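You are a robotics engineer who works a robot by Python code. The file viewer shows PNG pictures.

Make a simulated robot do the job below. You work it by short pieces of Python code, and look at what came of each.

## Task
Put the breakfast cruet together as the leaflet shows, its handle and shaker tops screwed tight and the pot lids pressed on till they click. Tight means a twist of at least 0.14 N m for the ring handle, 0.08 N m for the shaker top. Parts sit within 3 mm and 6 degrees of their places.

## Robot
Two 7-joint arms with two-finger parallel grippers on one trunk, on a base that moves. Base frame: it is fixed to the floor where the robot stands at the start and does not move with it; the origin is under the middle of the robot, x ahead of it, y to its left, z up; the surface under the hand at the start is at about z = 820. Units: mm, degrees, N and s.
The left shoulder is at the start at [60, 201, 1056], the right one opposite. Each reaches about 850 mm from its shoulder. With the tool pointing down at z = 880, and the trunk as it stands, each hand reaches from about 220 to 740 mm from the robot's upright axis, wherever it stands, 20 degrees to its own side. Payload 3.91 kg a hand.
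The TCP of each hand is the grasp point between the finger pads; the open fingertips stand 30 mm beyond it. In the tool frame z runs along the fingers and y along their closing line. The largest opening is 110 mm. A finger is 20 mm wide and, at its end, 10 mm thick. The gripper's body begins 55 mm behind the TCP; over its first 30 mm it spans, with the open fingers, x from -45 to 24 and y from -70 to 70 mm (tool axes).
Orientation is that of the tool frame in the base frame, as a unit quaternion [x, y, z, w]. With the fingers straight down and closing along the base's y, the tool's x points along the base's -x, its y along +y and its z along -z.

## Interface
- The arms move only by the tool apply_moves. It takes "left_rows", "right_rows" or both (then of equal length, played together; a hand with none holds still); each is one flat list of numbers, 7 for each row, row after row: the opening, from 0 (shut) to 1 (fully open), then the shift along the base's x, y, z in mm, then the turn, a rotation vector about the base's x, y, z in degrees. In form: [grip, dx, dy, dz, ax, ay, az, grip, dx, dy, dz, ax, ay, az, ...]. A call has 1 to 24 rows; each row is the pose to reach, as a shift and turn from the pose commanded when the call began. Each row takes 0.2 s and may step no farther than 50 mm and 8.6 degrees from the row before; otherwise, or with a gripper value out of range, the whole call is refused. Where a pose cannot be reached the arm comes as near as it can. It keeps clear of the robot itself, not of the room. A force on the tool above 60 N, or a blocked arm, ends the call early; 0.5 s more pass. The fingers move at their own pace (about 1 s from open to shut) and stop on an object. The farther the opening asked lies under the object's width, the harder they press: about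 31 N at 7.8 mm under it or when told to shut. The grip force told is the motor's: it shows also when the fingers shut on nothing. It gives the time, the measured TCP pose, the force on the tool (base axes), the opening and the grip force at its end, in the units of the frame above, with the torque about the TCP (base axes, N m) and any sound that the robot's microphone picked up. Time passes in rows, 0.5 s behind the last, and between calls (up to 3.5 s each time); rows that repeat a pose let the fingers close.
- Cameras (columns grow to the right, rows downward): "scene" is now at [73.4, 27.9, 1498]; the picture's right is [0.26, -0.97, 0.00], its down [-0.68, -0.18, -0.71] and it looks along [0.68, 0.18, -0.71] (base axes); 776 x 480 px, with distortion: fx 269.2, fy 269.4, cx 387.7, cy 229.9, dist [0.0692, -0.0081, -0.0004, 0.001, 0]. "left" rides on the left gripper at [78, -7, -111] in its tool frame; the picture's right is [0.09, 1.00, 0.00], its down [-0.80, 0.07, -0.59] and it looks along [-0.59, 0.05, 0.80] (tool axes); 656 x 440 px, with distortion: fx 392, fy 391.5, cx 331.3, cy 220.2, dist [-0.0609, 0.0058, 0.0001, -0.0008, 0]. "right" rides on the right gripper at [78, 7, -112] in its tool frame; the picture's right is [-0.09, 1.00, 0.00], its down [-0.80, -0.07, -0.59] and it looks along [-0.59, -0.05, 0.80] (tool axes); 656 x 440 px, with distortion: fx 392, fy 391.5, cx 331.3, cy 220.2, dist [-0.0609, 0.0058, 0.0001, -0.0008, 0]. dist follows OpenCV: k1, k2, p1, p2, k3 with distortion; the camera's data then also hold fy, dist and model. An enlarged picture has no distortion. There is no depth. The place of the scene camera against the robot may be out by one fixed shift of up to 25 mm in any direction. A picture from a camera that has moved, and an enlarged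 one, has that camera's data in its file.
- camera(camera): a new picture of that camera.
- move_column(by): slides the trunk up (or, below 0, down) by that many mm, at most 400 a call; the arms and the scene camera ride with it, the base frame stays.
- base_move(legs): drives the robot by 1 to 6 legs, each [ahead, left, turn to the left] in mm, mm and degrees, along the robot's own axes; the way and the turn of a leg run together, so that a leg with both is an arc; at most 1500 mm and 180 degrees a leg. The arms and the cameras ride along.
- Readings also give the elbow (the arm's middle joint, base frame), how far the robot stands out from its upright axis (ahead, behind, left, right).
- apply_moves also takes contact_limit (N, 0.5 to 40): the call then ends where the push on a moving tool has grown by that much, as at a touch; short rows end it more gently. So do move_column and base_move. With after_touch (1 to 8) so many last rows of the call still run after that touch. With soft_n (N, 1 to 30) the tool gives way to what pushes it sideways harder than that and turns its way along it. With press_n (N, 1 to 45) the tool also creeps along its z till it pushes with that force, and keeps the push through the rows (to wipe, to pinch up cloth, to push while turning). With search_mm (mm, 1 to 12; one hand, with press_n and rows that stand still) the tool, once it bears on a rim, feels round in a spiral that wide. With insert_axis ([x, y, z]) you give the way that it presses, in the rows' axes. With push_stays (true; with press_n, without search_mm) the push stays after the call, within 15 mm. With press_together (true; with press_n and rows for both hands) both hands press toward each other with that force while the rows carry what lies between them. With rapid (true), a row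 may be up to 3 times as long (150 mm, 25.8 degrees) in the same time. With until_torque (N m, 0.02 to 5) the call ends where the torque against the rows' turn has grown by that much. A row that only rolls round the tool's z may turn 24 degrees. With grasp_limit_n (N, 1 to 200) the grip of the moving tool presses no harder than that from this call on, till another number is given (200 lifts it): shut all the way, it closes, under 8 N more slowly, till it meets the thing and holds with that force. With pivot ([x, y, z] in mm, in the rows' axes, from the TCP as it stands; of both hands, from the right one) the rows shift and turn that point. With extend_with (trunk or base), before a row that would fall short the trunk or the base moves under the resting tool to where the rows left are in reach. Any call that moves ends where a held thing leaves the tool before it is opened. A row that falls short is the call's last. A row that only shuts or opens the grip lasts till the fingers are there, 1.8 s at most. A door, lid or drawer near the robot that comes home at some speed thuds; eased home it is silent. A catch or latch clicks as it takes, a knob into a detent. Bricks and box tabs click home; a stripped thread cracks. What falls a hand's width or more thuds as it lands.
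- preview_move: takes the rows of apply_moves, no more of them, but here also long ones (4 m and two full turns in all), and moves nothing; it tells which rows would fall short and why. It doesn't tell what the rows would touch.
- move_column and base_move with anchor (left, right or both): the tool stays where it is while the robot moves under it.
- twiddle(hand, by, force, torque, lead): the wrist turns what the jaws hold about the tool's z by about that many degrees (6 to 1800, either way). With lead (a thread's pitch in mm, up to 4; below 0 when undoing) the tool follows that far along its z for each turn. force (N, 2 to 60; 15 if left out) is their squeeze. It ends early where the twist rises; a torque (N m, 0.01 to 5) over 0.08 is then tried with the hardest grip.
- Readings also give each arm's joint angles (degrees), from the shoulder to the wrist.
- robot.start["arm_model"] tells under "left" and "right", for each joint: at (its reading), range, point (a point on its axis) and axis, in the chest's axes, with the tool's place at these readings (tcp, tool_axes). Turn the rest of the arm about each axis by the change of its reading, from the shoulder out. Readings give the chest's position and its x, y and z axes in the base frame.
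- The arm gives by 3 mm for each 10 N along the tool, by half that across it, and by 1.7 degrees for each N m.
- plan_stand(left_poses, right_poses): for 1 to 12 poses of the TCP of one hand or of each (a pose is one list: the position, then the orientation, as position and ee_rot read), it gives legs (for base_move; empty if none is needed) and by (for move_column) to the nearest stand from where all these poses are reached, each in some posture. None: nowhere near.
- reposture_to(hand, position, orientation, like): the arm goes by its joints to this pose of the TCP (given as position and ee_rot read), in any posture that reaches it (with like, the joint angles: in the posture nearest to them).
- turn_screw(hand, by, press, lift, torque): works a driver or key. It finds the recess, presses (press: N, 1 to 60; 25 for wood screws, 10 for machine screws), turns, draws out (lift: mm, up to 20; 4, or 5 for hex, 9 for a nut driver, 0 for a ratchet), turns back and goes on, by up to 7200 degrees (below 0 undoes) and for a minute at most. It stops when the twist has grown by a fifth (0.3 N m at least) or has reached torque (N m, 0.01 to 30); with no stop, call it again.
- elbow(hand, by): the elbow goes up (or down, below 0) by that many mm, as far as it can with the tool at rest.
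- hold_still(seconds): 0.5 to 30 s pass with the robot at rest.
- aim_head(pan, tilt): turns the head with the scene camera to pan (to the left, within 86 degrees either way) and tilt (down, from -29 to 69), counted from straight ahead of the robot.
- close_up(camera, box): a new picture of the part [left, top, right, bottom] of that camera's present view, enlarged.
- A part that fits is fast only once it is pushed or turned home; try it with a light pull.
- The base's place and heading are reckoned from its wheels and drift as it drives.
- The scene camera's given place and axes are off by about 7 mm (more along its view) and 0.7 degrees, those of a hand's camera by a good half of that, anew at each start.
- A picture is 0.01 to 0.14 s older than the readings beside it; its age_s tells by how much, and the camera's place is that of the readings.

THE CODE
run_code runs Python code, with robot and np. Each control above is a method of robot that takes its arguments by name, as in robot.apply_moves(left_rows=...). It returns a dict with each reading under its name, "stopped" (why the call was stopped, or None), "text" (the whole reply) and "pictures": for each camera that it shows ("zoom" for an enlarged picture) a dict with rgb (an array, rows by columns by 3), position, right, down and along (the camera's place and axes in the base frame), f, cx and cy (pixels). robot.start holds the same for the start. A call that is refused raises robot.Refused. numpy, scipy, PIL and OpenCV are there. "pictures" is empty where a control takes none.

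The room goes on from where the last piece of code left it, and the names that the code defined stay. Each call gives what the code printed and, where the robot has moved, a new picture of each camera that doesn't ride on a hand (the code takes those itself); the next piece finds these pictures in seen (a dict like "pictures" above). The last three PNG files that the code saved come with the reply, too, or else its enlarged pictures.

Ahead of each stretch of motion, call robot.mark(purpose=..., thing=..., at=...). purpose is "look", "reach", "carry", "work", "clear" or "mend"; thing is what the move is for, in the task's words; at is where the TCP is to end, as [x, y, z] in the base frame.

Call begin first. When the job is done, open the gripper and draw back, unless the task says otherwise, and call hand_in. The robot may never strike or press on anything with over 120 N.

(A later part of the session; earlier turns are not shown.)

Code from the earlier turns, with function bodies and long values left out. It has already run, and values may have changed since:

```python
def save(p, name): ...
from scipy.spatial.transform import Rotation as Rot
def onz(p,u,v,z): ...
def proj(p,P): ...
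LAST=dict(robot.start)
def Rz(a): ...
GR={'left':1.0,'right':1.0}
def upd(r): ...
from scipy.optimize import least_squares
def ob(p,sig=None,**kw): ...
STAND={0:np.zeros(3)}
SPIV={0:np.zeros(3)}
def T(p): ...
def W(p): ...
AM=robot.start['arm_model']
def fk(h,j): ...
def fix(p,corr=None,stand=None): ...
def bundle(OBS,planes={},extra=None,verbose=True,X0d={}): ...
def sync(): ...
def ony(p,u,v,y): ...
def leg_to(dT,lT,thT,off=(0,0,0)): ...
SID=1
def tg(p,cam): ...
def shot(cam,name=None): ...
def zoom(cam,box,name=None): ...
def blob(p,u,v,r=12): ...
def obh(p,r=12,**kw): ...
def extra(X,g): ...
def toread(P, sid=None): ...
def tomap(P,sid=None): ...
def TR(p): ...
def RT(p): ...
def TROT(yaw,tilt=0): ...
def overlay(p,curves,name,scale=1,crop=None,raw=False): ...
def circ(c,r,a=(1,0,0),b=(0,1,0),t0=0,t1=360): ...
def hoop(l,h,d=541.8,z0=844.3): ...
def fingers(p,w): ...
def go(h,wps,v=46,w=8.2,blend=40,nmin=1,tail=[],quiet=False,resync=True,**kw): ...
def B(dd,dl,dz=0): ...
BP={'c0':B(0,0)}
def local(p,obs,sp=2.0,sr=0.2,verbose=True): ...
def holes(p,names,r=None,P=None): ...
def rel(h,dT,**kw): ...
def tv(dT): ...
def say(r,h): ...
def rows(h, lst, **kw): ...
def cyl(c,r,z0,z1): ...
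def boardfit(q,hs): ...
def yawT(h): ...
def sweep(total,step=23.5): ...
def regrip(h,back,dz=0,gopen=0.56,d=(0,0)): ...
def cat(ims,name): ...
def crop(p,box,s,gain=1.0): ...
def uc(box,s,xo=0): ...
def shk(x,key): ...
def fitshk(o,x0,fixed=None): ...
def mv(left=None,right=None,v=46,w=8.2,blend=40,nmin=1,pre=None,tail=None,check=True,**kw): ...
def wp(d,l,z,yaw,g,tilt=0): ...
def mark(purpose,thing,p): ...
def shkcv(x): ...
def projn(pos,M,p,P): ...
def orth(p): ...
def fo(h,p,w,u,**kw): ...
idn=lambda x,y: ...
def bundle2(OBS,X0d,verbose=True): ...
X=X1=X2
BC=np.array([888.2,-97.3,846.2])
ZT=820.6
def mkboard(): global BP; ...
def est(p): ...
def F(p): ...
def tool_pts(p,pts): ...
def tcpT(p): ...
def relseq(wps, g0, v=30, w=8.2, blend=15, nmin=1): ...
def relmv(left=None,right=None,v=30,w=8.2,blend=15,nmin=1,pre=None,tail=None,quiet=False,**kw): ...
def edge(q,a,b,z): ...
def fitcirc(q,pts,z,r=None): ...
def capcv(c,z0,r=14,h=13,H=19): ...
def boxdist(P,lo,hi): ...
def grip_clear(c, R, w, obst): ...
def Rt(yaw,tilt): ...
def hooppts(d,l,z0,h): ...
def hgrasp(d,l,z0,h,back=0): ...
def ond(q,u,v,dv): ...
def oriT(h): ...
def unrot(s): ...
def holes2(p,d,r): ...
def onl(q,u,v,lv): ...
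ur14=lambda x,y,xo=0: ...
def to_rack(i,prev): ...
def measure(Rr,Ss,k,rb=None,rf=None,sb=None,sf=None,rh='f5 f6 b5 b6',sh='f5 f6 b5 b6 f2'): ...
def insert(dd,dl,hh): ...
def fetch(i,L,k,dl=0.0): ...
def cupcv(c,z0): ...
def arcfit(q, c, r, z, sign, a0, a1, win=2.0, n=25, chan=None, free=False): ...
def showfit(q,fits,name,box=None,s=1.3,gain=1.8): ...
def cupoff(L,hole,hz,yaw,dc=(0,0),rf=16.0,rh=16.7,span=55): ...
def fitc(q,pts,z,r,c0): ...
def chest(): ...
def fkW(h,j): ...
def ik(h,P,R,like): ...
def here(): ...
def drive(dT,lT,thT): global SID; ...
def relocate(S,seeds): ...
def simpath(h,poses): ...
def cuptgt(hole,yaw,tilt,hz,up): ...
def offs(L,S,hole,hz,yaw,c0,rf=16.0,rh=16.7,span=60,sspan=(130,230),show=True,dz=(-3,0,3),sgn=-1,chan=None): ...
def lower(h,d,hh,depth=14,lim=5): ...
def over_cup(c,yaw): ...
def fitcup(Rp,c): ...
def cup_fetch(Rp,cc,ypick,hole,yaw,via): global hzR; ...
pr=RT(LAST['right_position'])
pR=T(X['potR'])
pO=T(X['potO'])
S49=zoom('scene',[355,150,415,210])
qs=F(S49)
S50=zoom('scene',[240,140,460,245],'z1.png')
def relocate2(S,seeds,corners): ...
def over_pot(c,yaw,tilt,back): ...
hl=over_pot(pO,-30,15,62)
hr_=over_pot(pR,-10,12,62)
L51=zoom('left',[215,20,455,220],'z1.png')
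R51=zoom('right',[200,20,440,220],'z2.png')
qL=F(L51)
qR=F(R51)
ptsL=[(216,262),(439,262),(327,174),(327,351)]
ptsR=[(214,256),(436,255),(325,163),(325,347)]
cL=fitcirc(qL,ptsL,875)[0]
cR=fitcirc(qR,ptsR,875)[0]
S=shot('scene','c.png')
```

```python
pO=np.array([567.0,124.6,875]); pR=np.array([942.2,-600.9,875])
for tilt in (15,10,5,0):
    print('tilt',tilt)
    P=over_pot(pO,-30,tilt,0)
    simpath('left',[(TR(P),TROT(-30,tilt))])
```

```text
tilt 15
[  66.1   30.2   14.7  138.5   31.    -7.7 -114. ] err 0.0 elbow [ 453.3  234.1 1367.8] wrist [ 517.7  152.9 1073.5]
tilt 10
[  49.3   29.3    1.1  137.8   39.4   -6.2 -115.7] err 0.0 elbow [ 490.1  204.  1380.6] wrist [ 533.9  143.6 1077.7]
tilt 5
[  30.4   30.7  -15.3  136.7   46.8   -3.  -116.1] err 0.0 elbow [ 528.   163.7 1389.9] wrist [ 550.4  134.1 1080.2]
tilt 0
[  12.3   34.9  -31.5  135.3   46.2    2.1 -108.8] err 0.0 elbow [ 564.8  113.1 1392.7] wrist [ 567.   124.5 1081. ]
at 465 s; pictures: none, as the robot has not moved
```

```python
j0=np.array(LAST['left_joint angles']); p,M,pts=fkW('left',j0)
print('sh',RT(pts[1]),'el',RT(pts[3]),'wr',RT(pts[5]), 'elbow read',RT(LAST['left_elbow']))
def swv(h,j):
    pts=fkW(h,j)[2]; s,e,w=pts[1],pts[3],pts[5]; a=(w-s)/np.linalg.norm(w-s); up=np.array([0,0,1.]); up=up-a*(up@a); up/=np.linalg.norm(up); lf=np.cross(up,a); d=e-s
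    return np.degrees(np.arctan2(d@lf,d@up))
print('swivel',swv('left',j0), swv('right',np.array(LAST['right_joint angles'])))
def iks(h,P,R,like,sw):
    like=np.array(like,float)
    def f(j):
        p,M,_=fkW(h,j); return np.r_[p-P,np.degrees(Rot.from_matrix(M@R.as_matrix().T).as_rotvec())*3,(swv(h,j)-sw)*0.3,(j-like)*0.002]
    rg=np.array(AM[h]['range']); s=least_squares(f,np.clip(like,rg[:,0]+1,rg[:,1]-1),bounds=(rg[:,0],rg[:,1])); return s.x,np.abs(s.fun[:6]).max()
sw0=swv('left',j0)
P0=np.array([548.8,134.8,934.7])
for yaw,tilt in ((-30,15),(-10,15),(0,15),(0,12),(10,14),(-30,5),(-30,0)):
    j=j0.copy(); P1=over_pot(pO,yaw,tilt,0); print('yaw',yaw,'tilt',tilt)
    for f in (0.25,0.5,0.75,1):
        g=min(1,f*2)
        j,e=iks('left',TR(P0*(1-f)+P1*f),TROT(-30+(yaw+30)*g,15+(tilt-15)*g),j,sw0); print('  ',j.round(0),round(e,1),round(swv('left',j)))
```

```text
sh [ 366.2   -6.3 1146.8] el [ 430.8  154.7 1436.8] wr [ 500.7  162.4 1132.9] elbow read [ 433.6  155.  1437.7]
swivel 9.423516553530064 -11.362514922595832
yaw -30 tilt 15
   [  47.   17.   -8.  141.   60.    6. -141.] 0.0 9
   [  47.   22.   -7.  140.   92.    6. -172.] 0.3 9
   [  36.   26.  -19.  138.   94.   11. -172.] 3.9 4
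   [  17.   36.  -41.  137.   99.   24. -172.] 5.1 -10
yaw -10 tilt 15
   [ 46.  17.  -8. 143. -77.  -5.   7.] 0.0 9
   [ 44.  22.  -8. 144. -22. -10. -37.] 0.0 9
   [ 45.  26.  -8. 143. -17. -13. -42.] 0.0 9
   [ 45.  30.  -7. 142. -14. -16. -44.] 0.0 9
yaw 0 tilt 15
   [ 45.  17.  -9. 143. -53.  -5. -12.] 0.0 9
   [ 42.  22.  -9. 145.  -8. -13. -39.] 0.0 9
   [ 42.  27.  -9. 144.  -7. -16. -40.] 0.0 9
   [ 42.  31.  -8. 143.  -6. -20. -41.] 0.0 9
yaw 0 tilt 12
   [ 42.  17. -10. 143. -53.  -3. -11.] 0.0 10
   [ 38.  22. -11. 144.   5.  -9. -50.] 0.0 9
   [ 39.  27. -10. 143.   3. -12. -48.] 0.0 9
   [ 39.  31.  -9. 142.   2. -16. -46.] 0.0 9
yaw 10 tilt 14
   [ 43.  18. -10. 144. -33.  -6. -26.] 0.0 9
   [ 37.  23. -11. 145.   5. -15. -40.] 0.0 9
   [ 38.  27. -10. 145.   4. -18. -38.] 0.0 9
   [ 38.  32.  -9. 144.   3. -21. -37.] 0.0 9
yaw -30 tilt 5
   [ 38.  18. -12. 140.   5.   5. -81.] 0.0 9
   [ 33.  22. -13. 139. -51.   6. -20.] 0.0 9
   [ 34.  26. -12. 138. -82.   5.  11.] 0.0 9
   [  34.   30.  -11.  137. -115.    5.   45.] 0.0 9
yaw -30 tilt 0
   [ 34.  18. -14. 140. -20.   6. -54.] 0.0 9
   [ 27.  24. -15. 137. -55.  11. -12.] 0.0 9
   [ 28.  28. -13. 136. -68.  10.   1.] 0.0 9
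   [ 29.  31. -12. 135. -82.   9.  16.] 0.0 9
at 465 s; pictures: none, as the robot has not moved
```

```python
def vline(c,z0,z1): return np.c_[np.full(20,c[0]),np.full(20,c[1]),np.linspace(z0,z1,20)]
OB={'sF':(vline(BP['sF'],846,890),22),'cF':(vline(BP['sF'],890,900),14),'sB':(vline(BP['sB'],846,890),22),'cB':(vline(BP['sB'],890,900),14),
    'h6':(np.array([[d,-177,z] for d in np.linspace(860,916,8) for z in np.linspace(850,915,8)]),3),
    'ring':(np.array([[888,l,z] for l in (-120,-97,-74) for z in np.linspace(850,1008,20)]),3),
    'wall':(np.array([[1038,l,z] for l in np.linspace(-450,-150,16) for z in np.linspace(850,1200,15)]),0)}
dzs=BC[2]-14-ZT
for nm,tilt,yaws in (('pF',12,(30,15,0,-15,-30)),('pB',15,(15,0,-15,-30))):
    for y in yaws:
        c=over_pot(BP[nm],y,tilt,0)+[0,0,dzs]
        ob=dict(OB)
        if nm=='pB': ob['pF']=(vline(BP['pF'],846,880),25)
        print(nm,y,c,grip_clear(c,Rt(y,tilt),62,ob))
```

```text
pF 30 [ 837.4 -296.5  887.3] {'sF': ('midp', 8.2), 'cF': ('midp', 16.4), 'sB': ('hump', 94.9), 'cB': ('hump', 98.0), 'h6': ('body', 73.6), 'ring': ('body', 129.3), 'wall': ('body', 154.4)}
pF 15 [ 837.1 -295.8  887.3] {'sF': ('midp', 5.8), 'cF': ('basep', 12.3), 'sB': ('tipp', 88.5), 'cB': ('hump', 93.0), 'h6': ('body', 60.8), 'ring': ('body', 116.1), 'wall': ('hump', 161.3)}
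pF 0 [ 837.  -295.   887.3] {'sF': ('midp', 5.2), 'cF': ('basep', 10.0), 'sB': ('tipp', 78.6), 'cB': ('hump', 89.3), 'h6': ('body', 55.1), 'ring': ('body', 108.7), 'wall': ('hump', 167.5)}
pF -15 [ 837.1 -294.2  887.3] {'sF': ('midp', 5.1), 'cF': ('basep', 8.6), 'sB': ('tipp', 70.8), 'cB': ('body', 79.1), 'h6': ('body', 52.6), 'ring': ('body', 108.4), 'wall': ('hump', 161.4)}
pF -30 [ 837.4 -293.4  887.3] {'sF': ('midp', 12.5), 'cF': ('basep', 17.2), 'sB': ('midp', 64.8), 'cB': ('body', 67.4), 'h6': ('body', 44.1), 'ring': ('body', 102.5), 'wall': ('body', 154.7)}
pB 15 [ 932.3 -296.   887.1] {'sF': ('body', 45.9), 'cF': ('body', 47.9), 'sB': ('tipp', 10.1), 'cB': ('midp', 18.5), 'h6': ('body', 55.7), 'ring': ('body', 108.5), 'wall': ('hump', 69.5), 'pF': ('cam', 46.9)}
pB 0 [ 932.2 -295.   887.1] {'sF': ('cam', 49.7), 'cF': ('cam', 50.1), 'sB': ('midp', 5.8), 'cB': ('midp', 13.9), 'h6': ('body', 48.6), 'ring': ('body', 102.0), 'wall': ('hump', 75.6), 'pF': ('cam', 46.0)}
pB -15 [ 932.3 -294.   887.1] {'sF': ('cam', 34.6), 'cF': ('cam', 32.9), 'sB': ('midp', 5.8), 'cB': ('basep', 10.8), 'h6': ('body', 40.8), 'ring': ('body', 90.0), 'wall': ('hump', 69.4), 'pF': ('cam', 46.8)}
pB -30 [ 932.7 -293.1  887.1] {'sF': ('cam', 33.6), 'cF': ('cam', 31.6), 'sB': ('basep', 3.6), 'cB': ('basep', 7.0), 'h6': ('cam', 41.3), 'ring': ('wrist', 86.8), 'wall': ('body', 62.2), 'pF': ('body', 42.5)}
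at 465 s; pictures: none, as the robot has not moved
```

```python
gL=over_pot(pO,-30,15,0); gR=over_pot(pR,-10,12,0); dzc=59.0
print(gL,gR)
mark('reach','orange pot and red pot',gL)
r=mv(left=[wp(gL[0],gL[1],gL[2]+dzc,-30,0.68,15)],right=[wp(gR[0],gR[1],gR[2]+dzc,-10,0.68,12)],nmin=2)
print(LAST['left_joint angles'],LAST['chest position'])
r=upd(robot.move_column(by=-dzc)); sync(); say(r,'left'); say(r,'right'); print(LAST['left_joint angles'],LAST['chest position'])
L52=shot('left'); R52=shot('right'); cat([L52['rgb'],R52['rgb']],'a.png') if False else None
save(L52,'a.png'); save(R52,'b.png')
print(tcpT(L52),tcpT(R52))
```

```text
[563.6 126.5 875.5] [ 939.1 -600.4  875.7]
t=465.7 stopped=None
 left p=[518.9 271.2 935.3] ypr=[-15.6 -14.3  -3.9] F=[ 0.2  0.8 -0.1] T=[0.01, -0.03, 0.01] w=74.4 ff=0.2 j=[  39.4   14.1  -11.7  140.8   37.1    8.1 -114.6] el=[ 394.6  261.2 1439.6]
  T: [564.2 126.3 935.3]
  | left joints allow a turn about the tool's z of: [170.0, -320.0]
  | right joints allow a turn about the tool's z of: [200.0, -180.0]
  elbowT [ 441.6  148.8 1439.6] yawT -30.5
t=465.7 stopped=None
 right p=[1069.4 -333.9  935. ] ypr=[  5.2 -11.8   1. ] F=[ 0.4  0.  -0.1] T=[0.0, 0.03, 0.01] w=75.2 ff=0.1 j=[  9.8  62.3  -9.1  50.6 -12.1  51.2  -3.1] el=[ 750.8 -348.  1278.3]
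  T: [ 939.6 -600.5  935. ]
  | left joints allow a turn about the tool's z of: [170.0, -320.0]
  | right joints allow a turn about the tool's z of: [200.0, -180.0]
  elbowT [ 628.2 -531.8 1278.3] yawT -9.8
[39.4, 14.1, -11.7, 140.8, 37.1, 8.1, -114.6] [342.0, -116.5, 1146.5]
t=466.9 stopped=None
 left p=[519.3 270.2 876.9] ypr=[-15.7 -14.3  -4. ] F=[ 0.3 -0.4 -0.4] T=[-0.02, -0.01, 0.03] w=74.4 ff=0.1 j=[  41.    14.4  -10.   140.8   36.2    7.6 -113.8] el=[ 395.5  265.5 1377.6]
  T: [564.4 125.3 876.9]
  | the trunk leant on something, up to 5 N
t=466.9 stopped=None
 right p=[1069.5 -333.7  876.4] ypr=[  5.2 -11.8   1. ] F=[-0.1  0.  -0.5] T=[0.0, 0.0, -0.01] w=75.2 ff=0.1 j=[ 10.1  62.3  -8.6  50.5 -12.7  51.2  -2.9] el=[ 747.4 -352.3 1218.2]
  T: [ 939.7 -600.4  876.4]
  | the trunk leant on something, up to 5 N
[41.0, 14.4, -10.0, 140.8, 36.2, 7.6, -113.8] [342.8, -116.9, 1089.2]
[564.1 125.6 876.6] [ 939.  -600.6  876.9]
at 467 s; pictures: scene, a.png, b.png
```

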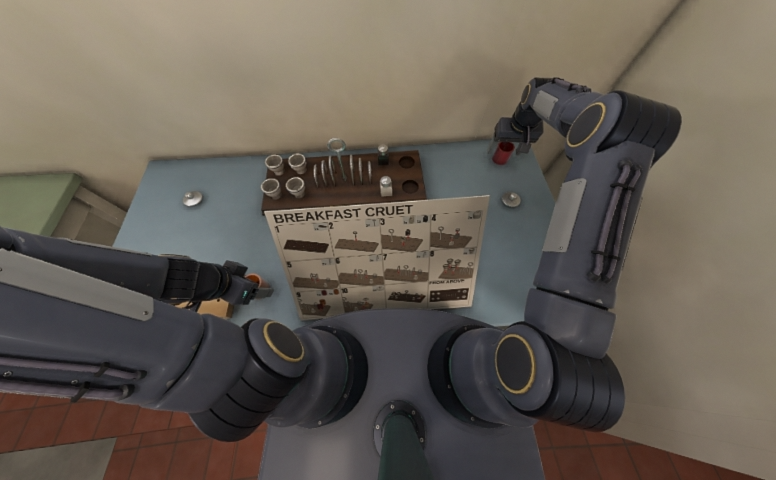

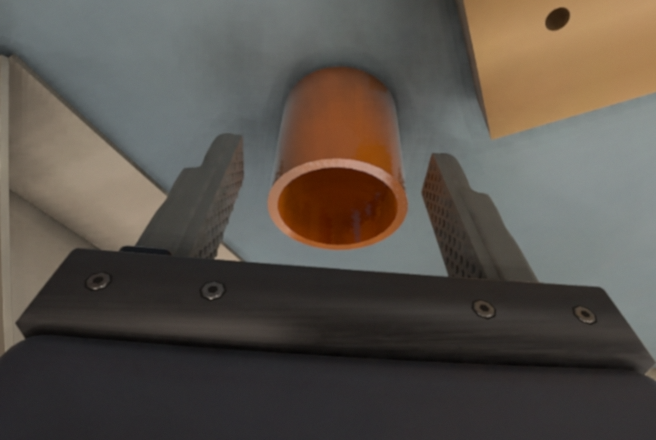

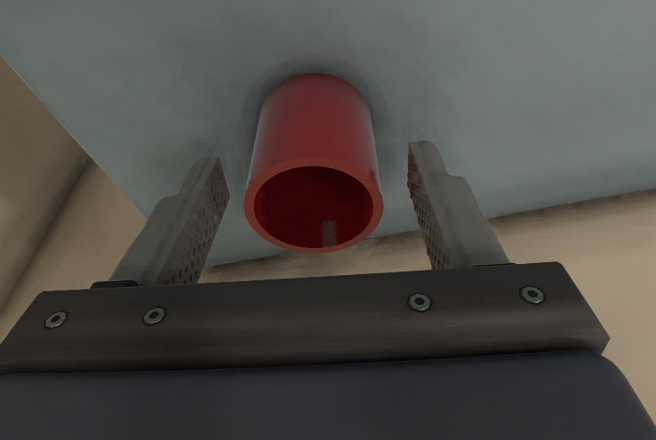

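```python
mark('reach','orange pot and red pot',gL)
r=upd(robot.apply_moves(left_rows=[0,0,0,0,0,0,0],right_rows=[0,0,0,0,0,0,0],grasp_limit_n=25)); GR['left']=GR['right']=0; say(r,'left'); say(r,'right')
zg={h:RT(r[h+'_position']) for h in('left','right')}
okg=all(44<r[h+'_width']<53 for h in('left','right'))
if okg:
    mark('carry','orange pot and red pot',gL+[0,0,58])
    r=upd(robot.move_column(by=58)); sync(); say(r,'left'); say(r,'right'); print(LAST['left_joint angles'],LAST['chest position'],LAST['trunk travel left (down, up)'],LAST['robot x, y, heading'])
L53=shot('left','a.png'); R53=shot('right','b.png')
```

```text
t=469.1 stopped=None
 left p=[518.5 270.1 878.7] ypr=[-15.7 -14.4  -4. ] F=[-0.5 -0.5 -1.8] T=[-0.02, -0.01, 0.02] w=49.5 ff=22.0 j=[  40.6   14.1  -10.6  140.7   35.7    8.1 -113.5] el=[ 394.3  265.1 1379.4]
  T: [563.6 125.4 878.7]
  | left joints allow a turn about the tool's z of: [170.0, -330.0]
  | right joints allow a turn about the tool's z of: [200.0, -180.0]
t=469.1 stopped=None
 right p=[1069.  -336.3  877.2] ypr=[  5.2 -11.9   1. ] F=[ 0.3  0.4 -0.2] T=[-0.02, -0.01, 0.05] w=48.1 ff=24.1 j=[ 10.1  62.1  -8.6  50.8 -12.7  51.   -2.9] el=[ 747.8 -351.6 1221.1]
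  T: [ 938.6 -602.7  877.2]
  | left joints allow a turn about the tool's z of: [170.0, -330.0]
  | right joints allow a turn about the tool's z of: [200.0, -180.0]
t=470.3 stopped=None
 left p=[519.1 270.5 935.1] ypr=[-15.7 -14.4  -4. ] F=[ 0.1 -0.2  0. ] T=[0.0, 0.0, -0.04] w=49.5 ff=22.7 j=[  39.6   13.9  -11.6  140.8   36.     8.3 -113.6] el=[ 392.5  260.2 1433.6]
  T: [564.3 125.6 935.1]
t=470.3 stopped=None
 right p=[1068.8 -333.6  935.5] ypr=[  5.2 -11.9   1. ] F=[ 0.5 -0.4 -0.1] T=[-0.02, 0.0, 0.02] w=48.1 ff=24.6 j=[  9.9  62.1  -8.9  50.7 -12.4  51.1  -3. ] el=[ 747.  -350.1 1274.8]
  T: [ 939.1 -600.1  935.5]
[39.6, 13.9, -11.6, 140.8, 36.0, 8.3, -113.6] [343.5, -117.0, 1145.4] [-590.0, 0.0] [341.7, -117.8, 11.1]
at 470 s; pictures: scene, a.png, b.png
```

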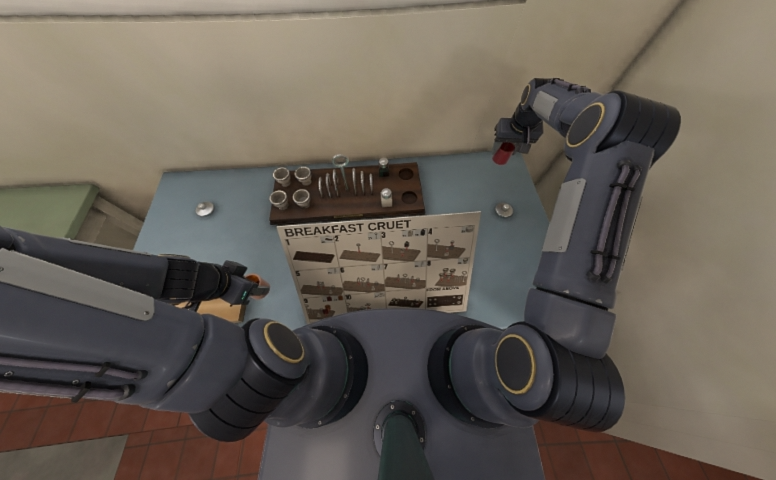

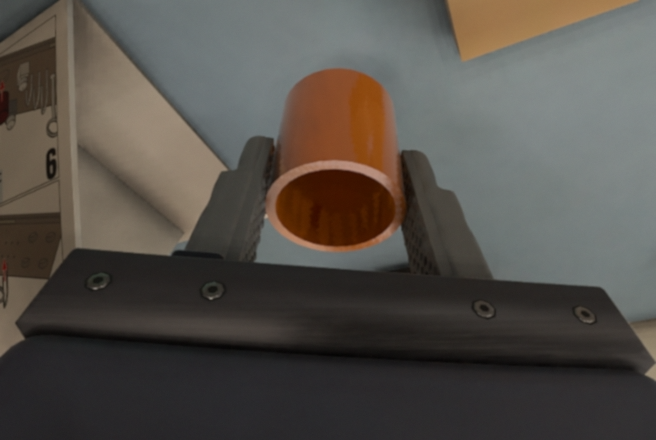

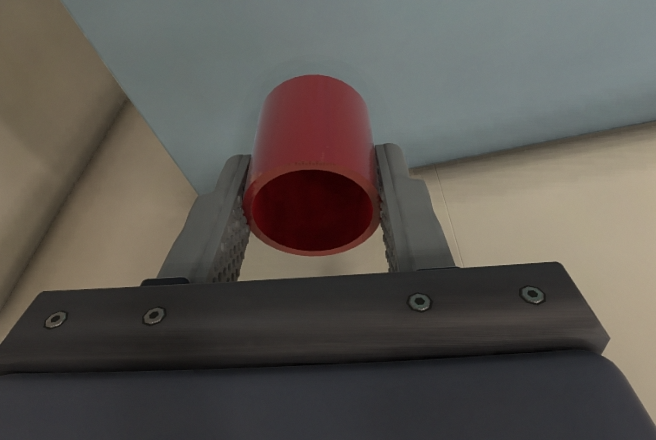

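```python
S2=shot('scene')
Z=zoom('scene',[250,190,510,350],'a.png')
for k in ['lfTL','lfTR','lfBL','lfBR','lfRL','lfRR']:
    print(k, X[k] if True else None, T(X[k]))
qz=F(Z)
cv=[np.array([X[k]]) for k in ['lfTL','lfTR','lfBL','lfBR']]
for k in ['lfTL','lfTR']: print(k,proj(qz,X[k]),proj(F(S),X[k]),proj(F(S2),X[k]))
print(Z['rgb'].shape)
im=np.concatenate([S['rgb'][190:350,250:510],S2['rgb'][190:350,250:510]],0)
from PIL import Image
Image.fromarray(im).resize((260*3,320*3),Image.LANCZOS).save('b.png')
```

```text
lfTL [ 584.6  178.  1085.1] [ 610.8   18.4 1085.1]
lfTR [ 711.8 -221.5 1085.4] [ 628.8 -400.6 1085.4]
lfBL [441.6 131.7 825.9] [460.7  11.2 825.9]
lfBR [ 568.8 -267.8  826.9] [ 478.6 -407.6  826.9]
lfRL [624.5 188.9 820.4] [652.2  18.4 820.4]
lfRR [ 752.7 -210.6  820.4] [ 671.1 -400.7  820.4]
lfTL [[ 68.9 138.5]] [[274.2 236. ]] [[273.8 235.7]]
lfTR [[686.4  68.1]] [[479.1 212.6]] [[479.4 212.3]]
(481, 776, 3)
at 470 s; pictures: a.png, b.png
```

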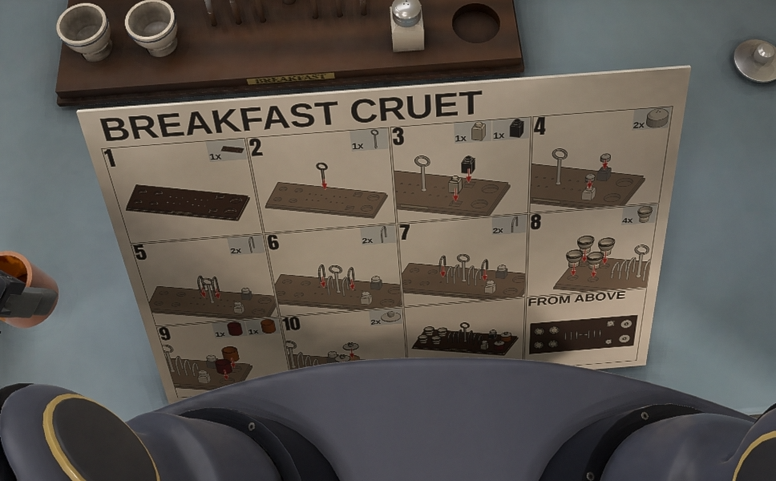

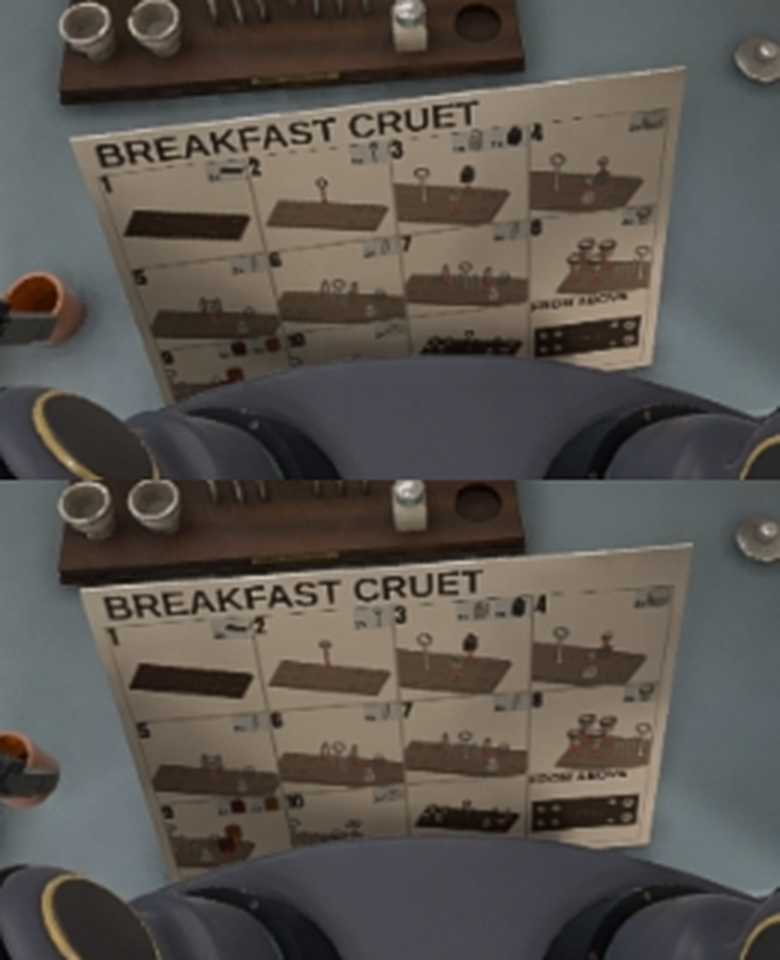

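```python
print('TL',T(onz(qz,77,110,1085.1)),'TR',T(onz(qz,690,66,1085.4)),'BR',T(onz(qz,647,366,826.9)))
ZL=zoom('left',[245,50,425,265],'a.png'); ZR=zoom('right',[225,55,405,270],'b.png')
print(ZL['rgb'].shape,ZR['rgb'].shape,tcpT(ZL),tcpT(ZR))
```

```text
TL [ 632.    15.3 1085.1] TR [ 630.2 -403.4 1085.4] BR [ 477.4 -404.9  826.9]
(444, 656, 3) (444, 656, 3) [563.7 125.4 935.5] [ 938.9 -600.6  934.9]
at 470 s; pictures: a.png, b.png
```

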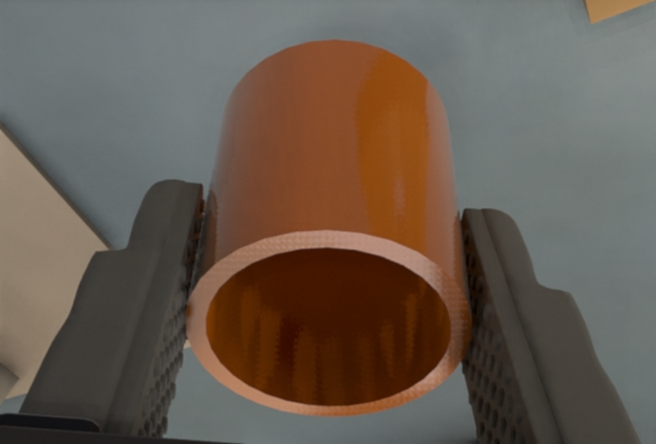

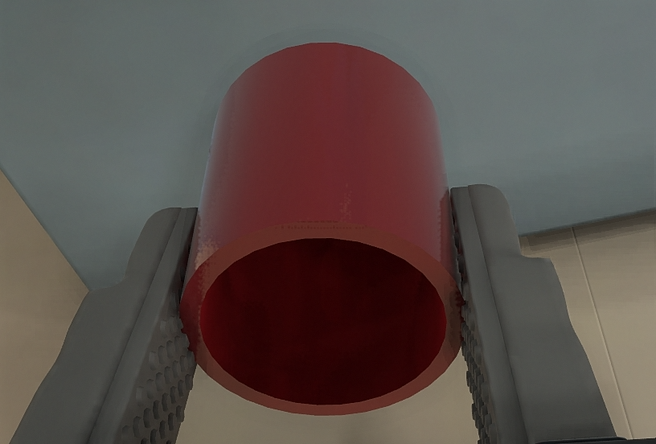

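```python
X['lfTL']=W([632,15.3,1085.1]); X['lfTR']=W([630.2,-403.4,1085.4])
PG={}
for h,Zp,pts,yaw,nm in (('left',ZL,[(188,320),(472,322),(329,231),(332,415)],-30,'a.png'),('right',ZR,[(181,314),(466,312),(324,223),(323,415)],-10,'b.png')):
    q=F(Zp); tc=tcpT(Zp)
    for dz in (-3,-1.5,0): print(h,dz,fitcirc(q,pts,tc[2]+dz))
    zr=tc[2]-1.5; c=fitcirc(q,pts,zr)[0]
    ch=lambda im:(im[...,0]-im[...,2])/(im.sum(2)+30)
    f=arcfit(q,c,24.85,zr-54.4,-1,yaw+180-60,yaw+180+60,win=3,chan=ch)
    print('  rim',c[:2]-tc[:2],'foot',f[0]-tc[:2],f[1], 'ori',oriT(h) if True else None)
    showfit(q,[(c,c[2],zr),(f[0],24.85,zr-54.4)],nm)
    PG[h]=(c[:2]-tc[:2],f[0]-tc[:2])
```

```text
left -3 (array([569.4, 122.7,  25.1]), np.float64(0.07))
left -1.5 (array([567.7, 123.5,  24.7]), np.float64(0.07))
left 0 (array([566.1, 124.3,  24.3]), np.float64(0.07))
  rim [ 4. -2.] foot [ 4.6 -2.5] 0.04 ori [-30.17, 14.95, 0.02]
right -3 (array([ 943.1, -601.5,   25. ]), np.float64(0.1))
right -1.5 (array([ 941.5, -601. ,   24.6]), np.float64(0.1))
right 0 (array([ 940. , -600.5,   24.3]), np.float64(0.1))
  rim [ 2.6 -0.4] foot [ 2.6 -0.6] 0.03 ori [-9.91, 11.94, -0.07]
at 470 s; pictures: a.png, b.png
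```

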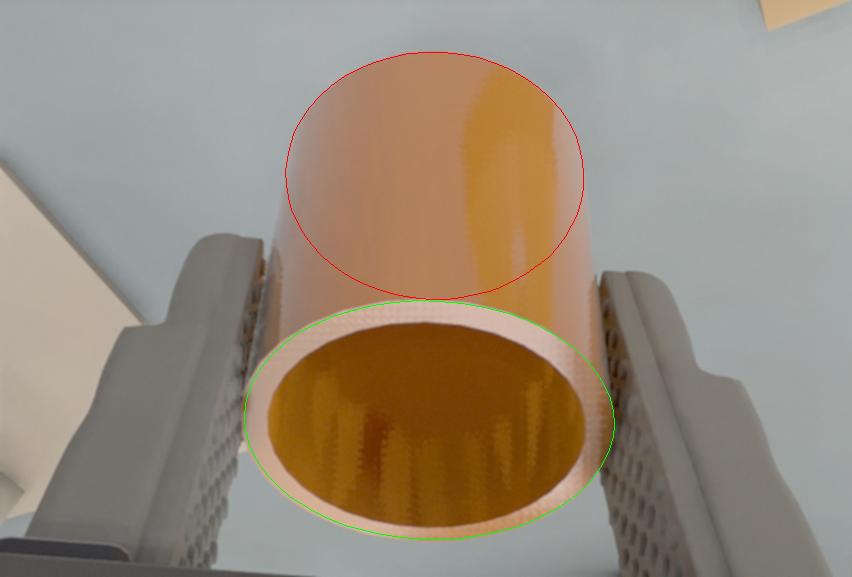

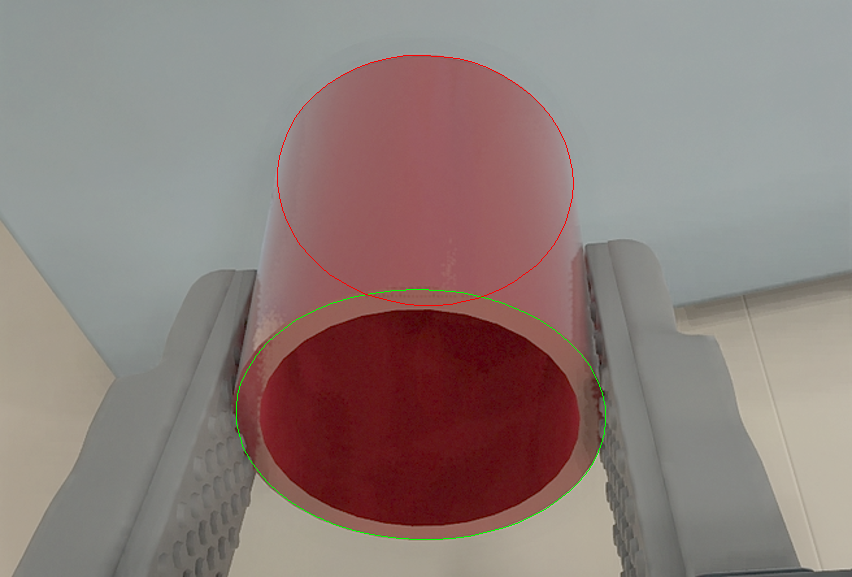

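```python
HZ={'left':56.6,'right':56.9}; OF={'left':5.8,'right':3.7}
def pot_t(h,hole,yaw,hh): return np.array([hole[0]-OF[h]*np.cos(np.radians(yaw)),hole[1]-OF[h]*np.sin(np.radians(yaw)),BC[2]+hh+HZ[h]])
tR=pot_t('right',BP['pF'],15,7); tL=pot_t('left',BP['pB'],-15,7); print(tR,tL)
def simsw(h,path,sw=None):
    j=np.array(LAST[h+'_joint angles']); sw=swv(h,j) if sw is None else sw
    for P,y,t in path:
        j,e=iks(h,TR(P),TROT(y,t),j,sw); pts=fkW(h,j)[2]; s_,e_,w_=[np.array(T(tomap(pts[i],SID))) for i in (1,3,5)]
        # distance of arm segments from leaflet top edge
        A=np.array([[631,l,1085] for l in np.linspace(-404,15,43)])
        seg=np.r_[np.linspace(s_,e_,20),np.linspace(e_,w_,20)]
        dm=np.linalg.norm(seg[:,None]-A[None],axis=2).min()
        print(np.round(P),j.round(0),'err %.1f'%e,'elbow',e_.round(0),'wrist',w_.round(0),'leaf %.0f'%dm)
simsw('right',[((900,-480,945),0,12),((850,-340,935),12,12),(tR,15,12),(tR-[0,0,21],15,12)])
simsw('left',[((600,125,955),-28,15),((660,122,975),-25,15),((780,110,1010),-15,15),((800,-50,1010),-15,15),((810,-200,1010),-15,15),((915,-290,960),-15,15),(tL,-15,15),(tL-[0,0,21],-15,15)])
```

```text
[ 836.5 -295.9  910.1] [ 930.5 -293.5  909.8]
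[ 900 -480  945] [ -3.  55. -10.  73. -15.  41.   1.] err 0.0 elbow [ 608. -485. 1333.] wrist [ 857. -480. 1146.] leaf 201
[ 850 -340  935] [-17.  54. -10.  86. -19.  33.   9.] err 0.0 elbow [ 601. -420. 1357.] wrist [ 808. -349. 1136.] leaf 164
[ 837. -296.  910.] [-21.  59.  -9.  87. -22.  29.  14.] err 0.0 elbow [ 610. -395. 1346.] wrist [ 795. -307. 1111.] leaf 145
[ 837. -296.  889.] [-20.  61.  -9.  87. -23.  27.  15.] err 0.0 elbow [ 619. -392. 1332.] wrist [ 795. -307. 1090.] leaf 136
[600 125 955] [ 22.  13. -22. 136.  19.  13. -86.] err 0.0 elbow [ 447.  127. 1446.] wrist [ 553.  150. 1153.] leaf 170
[660 122 975] [ 10.  15. -26. 127.   8.  19. -64.] err 0.0 elbow [ 465.  112. 1447.] wrist [ 612.  144. 1173.] leaf 158
[ 780  110 1010] [  2.  24. -22. 107.  -3.  31. -32.] err 0.0 elbow [ 515.   93. 1433.] wrist [ 729.  124. 1208.] leaf 191
[ 800  -50 1010] [-19.  32. -20. 107. -15.  29.   2.] err 0.0 elbow [ 542.   24. 1434.] wrist [ 749.  -36. 1208.] leaf 170
[ 810 -200 1010] [-31.  44. -13.  96. -22.  35.  26.] err 0.0 elbow [ 567.  -53. 1415.] wrist [ 759. -186. 1208.] leaf 177
[ 915 -290  960] [-28.  69.  -9.  59. -18.  47.  23.] err 0.0 elbow [ 639. -123. 1311.] wrist [ 864. -276. 1158.] leaf 189
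[ 930. -294.  910.] [-25.  76.  -9.  53. -18.  45.  23.] err 0.0 elbow [ 656. -133. 1269.] wrist [ 879. -280. 1108.] leaf 159
[ 930. -294.  889.] [-25.  79.  -9.  53. -18.  43.  23.] err 0.0 elbow [ 660. -135. 1256.] wrist [ 879. -280. 1087.] leaf 150
at 470 s; pictures: none, as the robot has not moved
```

```python
mark('carry','red pot',tR-[0,0,21])
r=mv(left=[wp(650,135,985,-25,0,15),wp(780,110,1010,-15,0,15)],right=[wp(848,-335,932,13,0,12),wp(*tR,15,0,12)],blend=50)
ZR2=zoom('right',[215,30,415,200],'a.png')
SZ=zoom('scene',[375,160,440,220],'b.png')
```

```text
t=473.1 stopped=None
 left p=[ 733.4  312.2 1009.1] ypr=[  0.1 -15.3   0. ] F=[ 0.6  0.2 -0.7] T=[-0.03, 0.04, -0.02] w=49.5 ff=22.4 j=[-11.9  27.8 -40.9 107.   16.1  31.1 -48. ] el=[ 501.1  192.9 1437.7]
  T: [ 782.1  110.5 1009.1]
  | left joints allow a turn about the tool's z of: [180.0, -260.0]
  | right joints allow a turn about the tool's z of: [220.0, -210.0]
  elbowT [ 526.8   55.3 1437.7] yawT -14.9
t=473.1 stopped=None
 right p=[889.1 -65.9 908.2] ypr=[ 30.2 -10.3   6. ] F=[-0.1 -0.5 -0.8] T=[-0.02, -0.02, -0.01] w=48.1 ff=24.3 j=[-21.9  58.6 -11.   88.2 -19.4  28.3  12.5] el=[ 693.9 -211.5 1347.6]
  T: [ 834.7 -295.   908.2]
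  | left joints allow a turn about the tool's z of: [180.0, -260.0]
  | right joints allow a turn about the tool's z of: [220.0, -210.0]
  elbowT [ 608.5 -385.2 1347.6] yawT 15.2
at 473 s; pictures: scene, a.png, b.png
```

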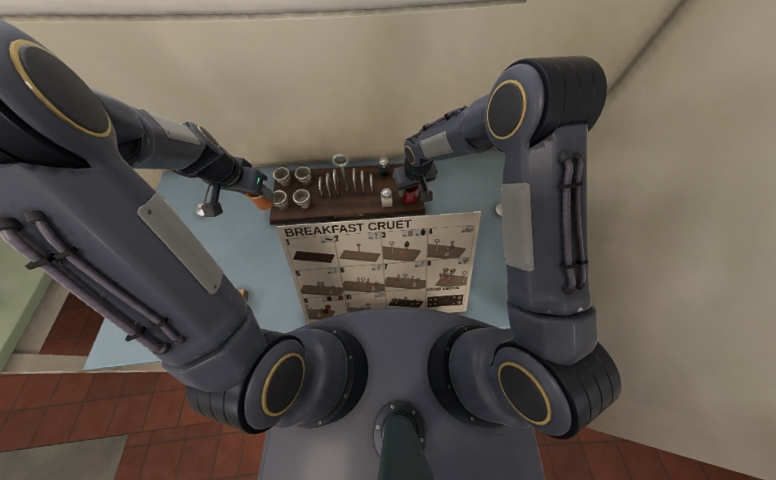

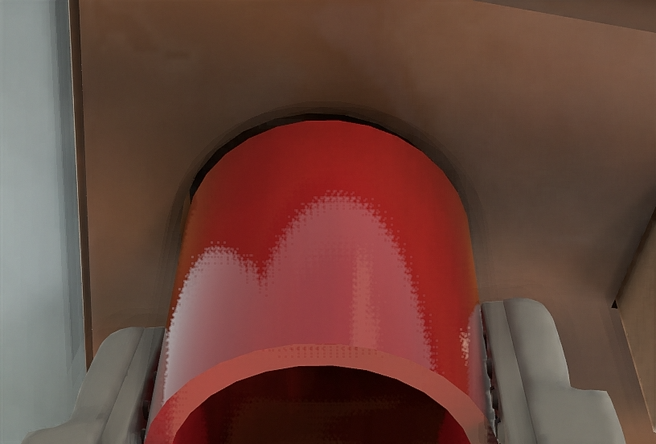

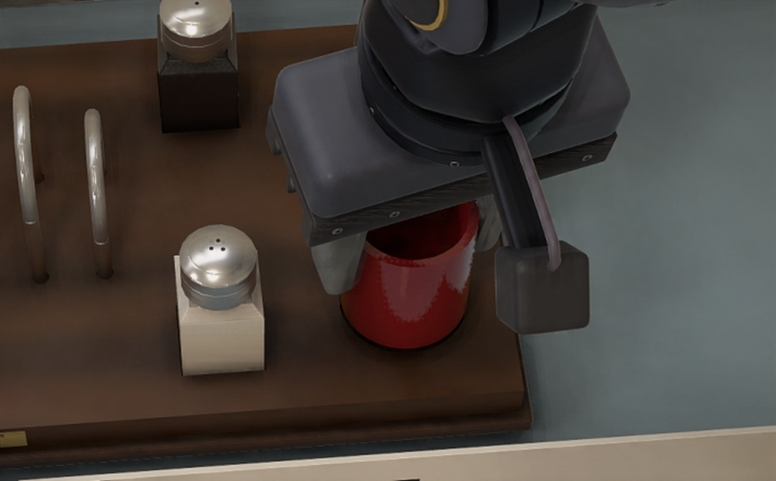

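```python
chR=lambda im:(im[...,0]-1.6*im[...,1])/60.
tc=tcpT(ZR2); print(tc, oriT('right'))
c0=tc[:2]+OF['right']*np.array([np.cos(np.radians(15)),np.sin(np.radians(15))]); print(c0)
offs(ZR2,SZ,BP['pF'],HZ['right'],15,c0,rf=24.85,rh=25.5,span=60,sspan=(125,235),dz=(-1.5,0,1.5),sgn=-1,chan=chR)
```

```text
[ 834.8 -295.   907.9] [14.7, 11.88, 0.06]
[ 838.4 -294.1]
hole hand (array([ 840. , -295.1]), 0.05) scene (array([ 839.9, -294.4]), 0.06) map [ 840.1 -295. ]
z 3.3 hand shift [ 1.5 -0.9] 0.06 scene shift [ 0.8 -0.4] 0.11
z 4.8 hand shift [ 2.3 -0.9] 0.06 scene shift [ 1.8 -0.6] 0.11
z 6.3 hand shift [ 3.1 -0.6] 0.04 scene shift [ 2.7 -0.7] 0.09
at 473 s; pictures: z1.png
```

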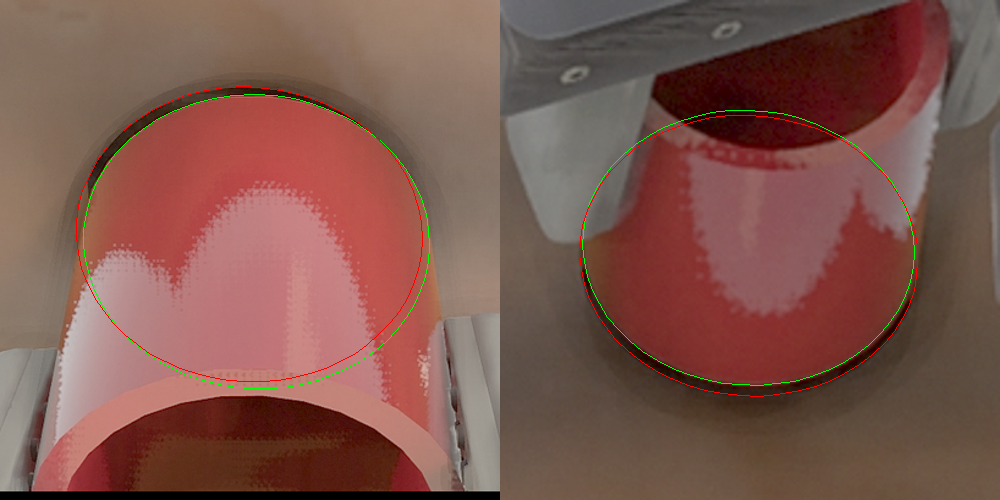

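```python
mark('carry','red pot',tR-[0,0,21])
dep=lower('right',(1.9,-0.8),4.8)
ZR3=zoom('right',[215,30,415,200],'a.png'); SZ2=zoom('scene',[375,160,440,220],'b.png')
```

```text
t=475.0 stopped=stopped in row 7 (right hand): the force on the tool changed by as much as was asked; the commanded pose now lies on the row's line, as far along as the tool got
 right p=[893.1 -66.6 901.5] ypr=[ 30.3 -10.3   6.1] F=[-0.9  2.4 -0.3] T=[0.08, 0.01, -0.02] w=48.1 ff=24.5 j=[-21.   59.6 -10.7  87.2 -19.4  28.1  11.8] el=[ 695.1 -214.6 1341.8]
  T: [ 838.4 -296.7  901.5]
  | right joints allow a turn about the tool's z of: [220.0, -210.0]
  | stopped in row 7 (right hand): the force on the tool changed by as much as was asked; the commanded pose now lies on the row's line, as far along as the tool got
went down 6.7, depth 1.9
at 475 s; pictures: scene, a.png, b.png
```

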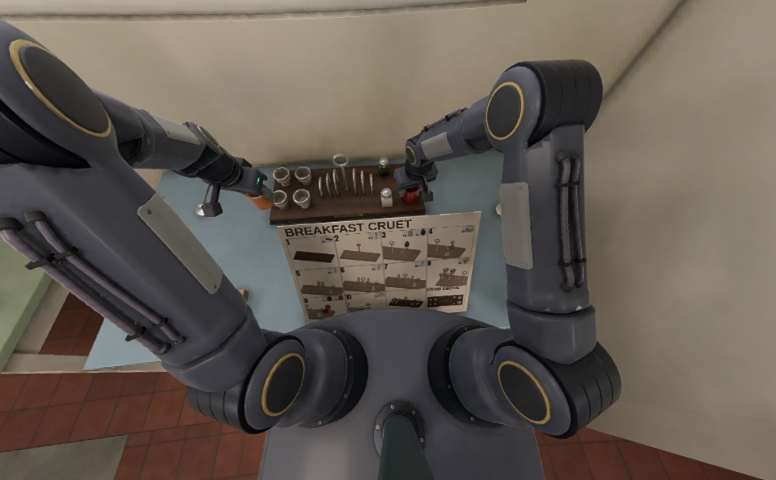

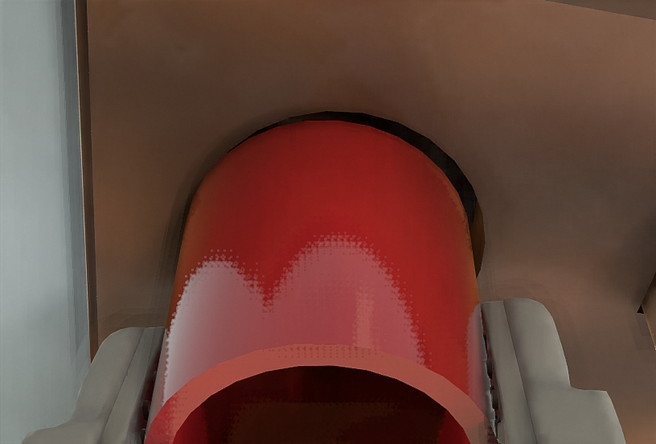

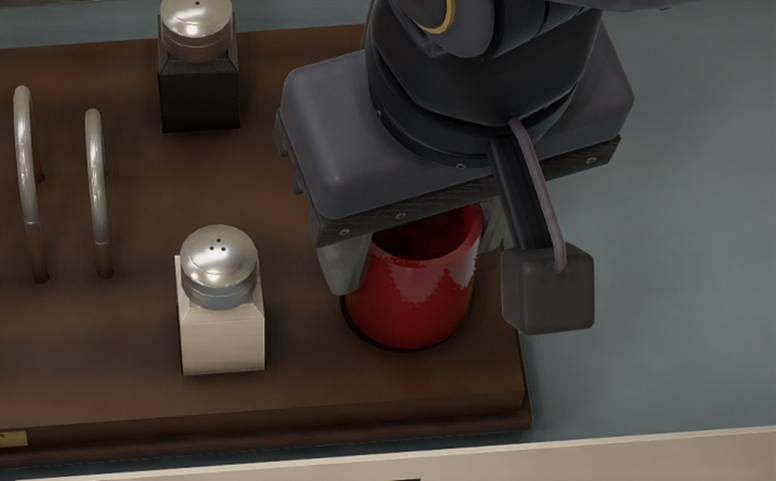

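```python
tc=tcpT(ZR3); print(tc, oriT('right'))
c0=tc[:2]+OF['right']*np.array([np.cos(np.radians(15)),np.sin(np.radians(15))]); print(c0)
offs(ZR3,SZ2,BP['pF'],HZ['right'],15,c0,rf=24.85,rh=25.5,span=60,sspan=(125,235),dz=(0,1,2),sgn=-1,chan=chR)
```

```text
[ 838.4 -297.1  901.7] [14.72, 11.92, 0.17]
[ 842.  -296.1]
hole hand (array([ 839.7, -294.8]), 0.06) scene (array([ 839.8, -294.5]), 0.09) map [ 840.1 -295. ]
z -1.4 hand shift [-1.7  1.5] 0.07 scene shift [-2.1  1.9] 0.09
z -0.4 hand shift [-1.2  1.6] 0.06 scene shift [-1.4  1.8] 0.11
z 0.6 hand shift [-0.7  1.7] 0.04 scene shift [-0.8  1.6] 0.09
at 475 s; pictures: z1.png
```

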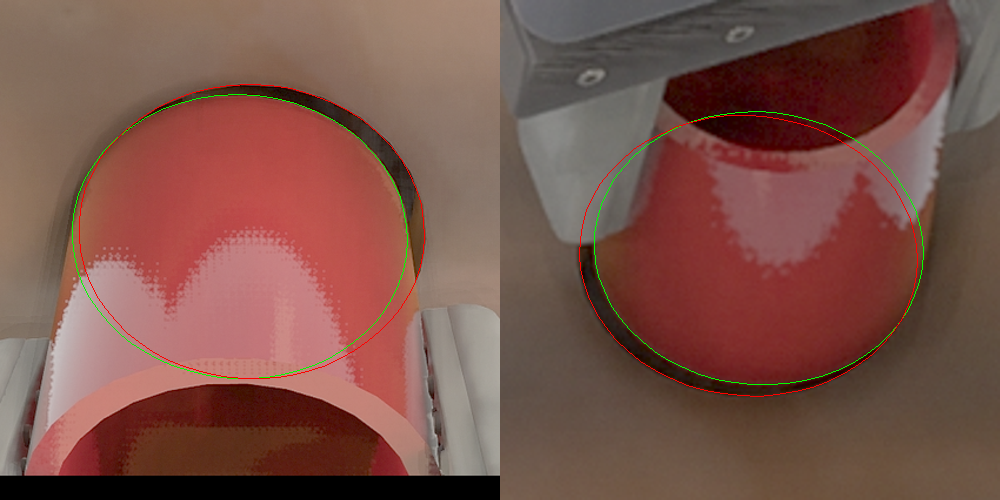

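```python
z0=LAST['right_position'][2]
d=(-1.3,1.8)
r=rows('right',[(0,[d[0]*0.6,d[1]*0.6,0.8],0),(0,[d[0],d[1],0.5],0)]+[(0,[d[0],d[1],-z],0) for z in (1,3,6,9,12,14,16,18,20)],contact_limit=6)
print('down',z0-r['right_position'][2])
ZR3=zoom('right',[215,30,415,200],'a.png'); SZ2=zoom('scene',[375,160,440,220],'b.png')
```

```text
t=476.7 stopped=stopped in row 6 (right hand): the force on the tool changed by as much as was asked; the commanded pose now lies on the row's line, as far along as the tool got
 right p=[892.1 -66.5 900.1] ypr=[ 30.3 -10.3   6.1] F=[ 0.   1.  -1.3] T=[0.11, 0.0, 0.0] w=48.1 ff=24.2 j=[-21.3  59.6 -10.9  87.6 -19.4  27.7  12.1] el=[ 698.1 -213.2 1343.8]
  T: [ 837.4 -296.4  900.1]
  | right joints allow a turn about the tool's z of: [220.0, -210.0]
  | stopped in row 6 (right hand): the force on the tool changed by as much as was asked; the commanded pose now lies on the row's line, as far along as the tool got
down 1.3999999999999773
at 477 s; pictures: scene, a.png, b.png
```

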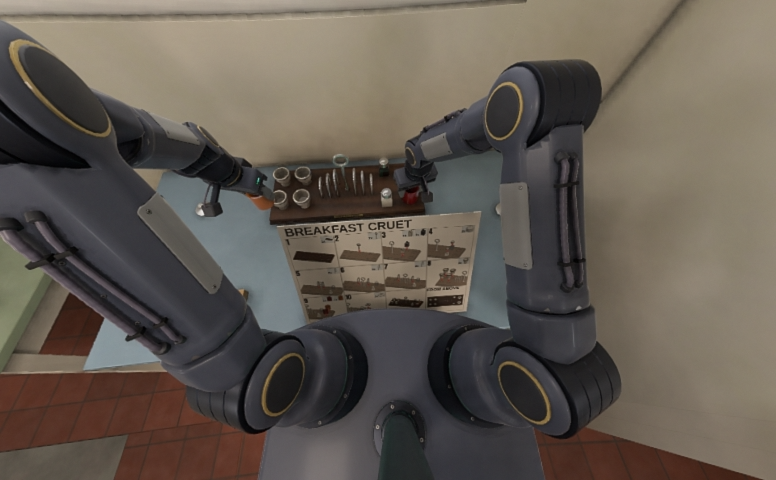

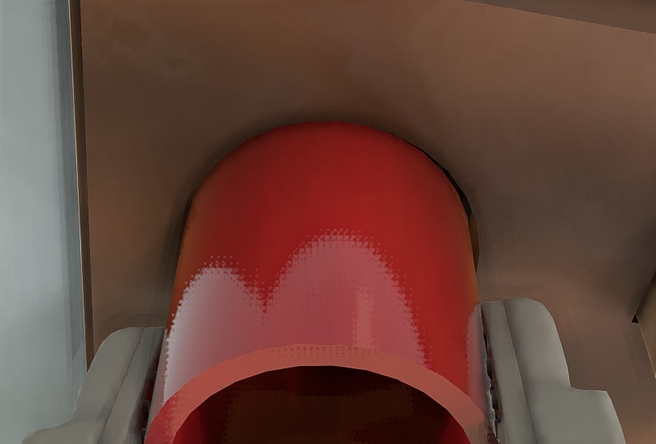

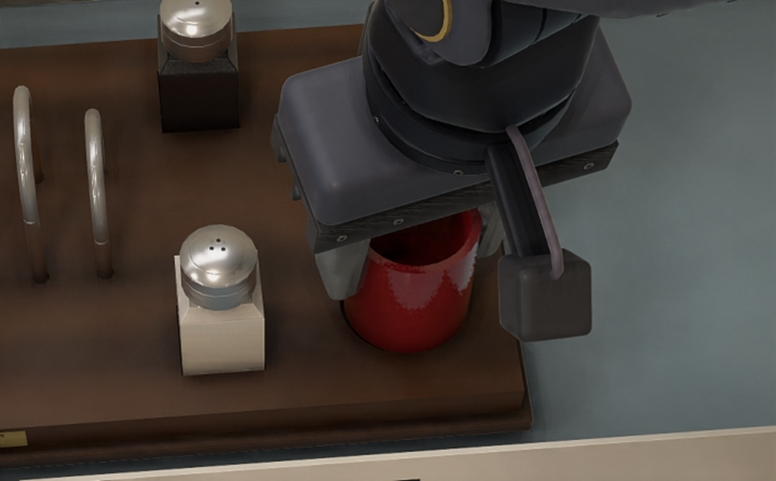

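```python
z0=LAST['right_position'][2]
d=(-0.3,1.6)
r=rows('right',[(0,[d[0],d[1],0.3],0)]+[(0,[d[0],d[1],-z],0) for z in (0.5,2,5,8,11,13,15,17,19)],contact_limit=8)
print('down',z0-r['right_position'][2])
ZR3=zoom('right',[215,30,415,200],'a.png'); SZ2=zoom('scene',[375,160,440,220],'b.png')
```

```text
t=478.5 stopped=stopped in row 7 (right hand): the force on the tool changed by as much as was asked; the commanded pose now lies on the row's line, as far along as the tool got
 right p=[892.7 -63.1 896.5] ypr=[ 30.8 -10.5   6.1] F=[ 1.1 -0.2 -1.3] T=[-0.03, -0.01, -0.03] w=48.1 ff=24.1 j=[-21.6  60.2 -11.1  87.5 -19.6  27.2  12.2] el=[ 697.9 -209.2 1338. ]
  T: [ 838.9 -293.2  896.5]
  | right joints allow a turn about the tool's z of: [220.0, -210.0]
  | stopped in row 7 (right hand): the force on the tool changed by as much as was asked; the commanded pose now lies on the row's line, as far along as the tool got
down 3.6000000000000227
at 478 s; pictures: scene, a.png, b.png
```

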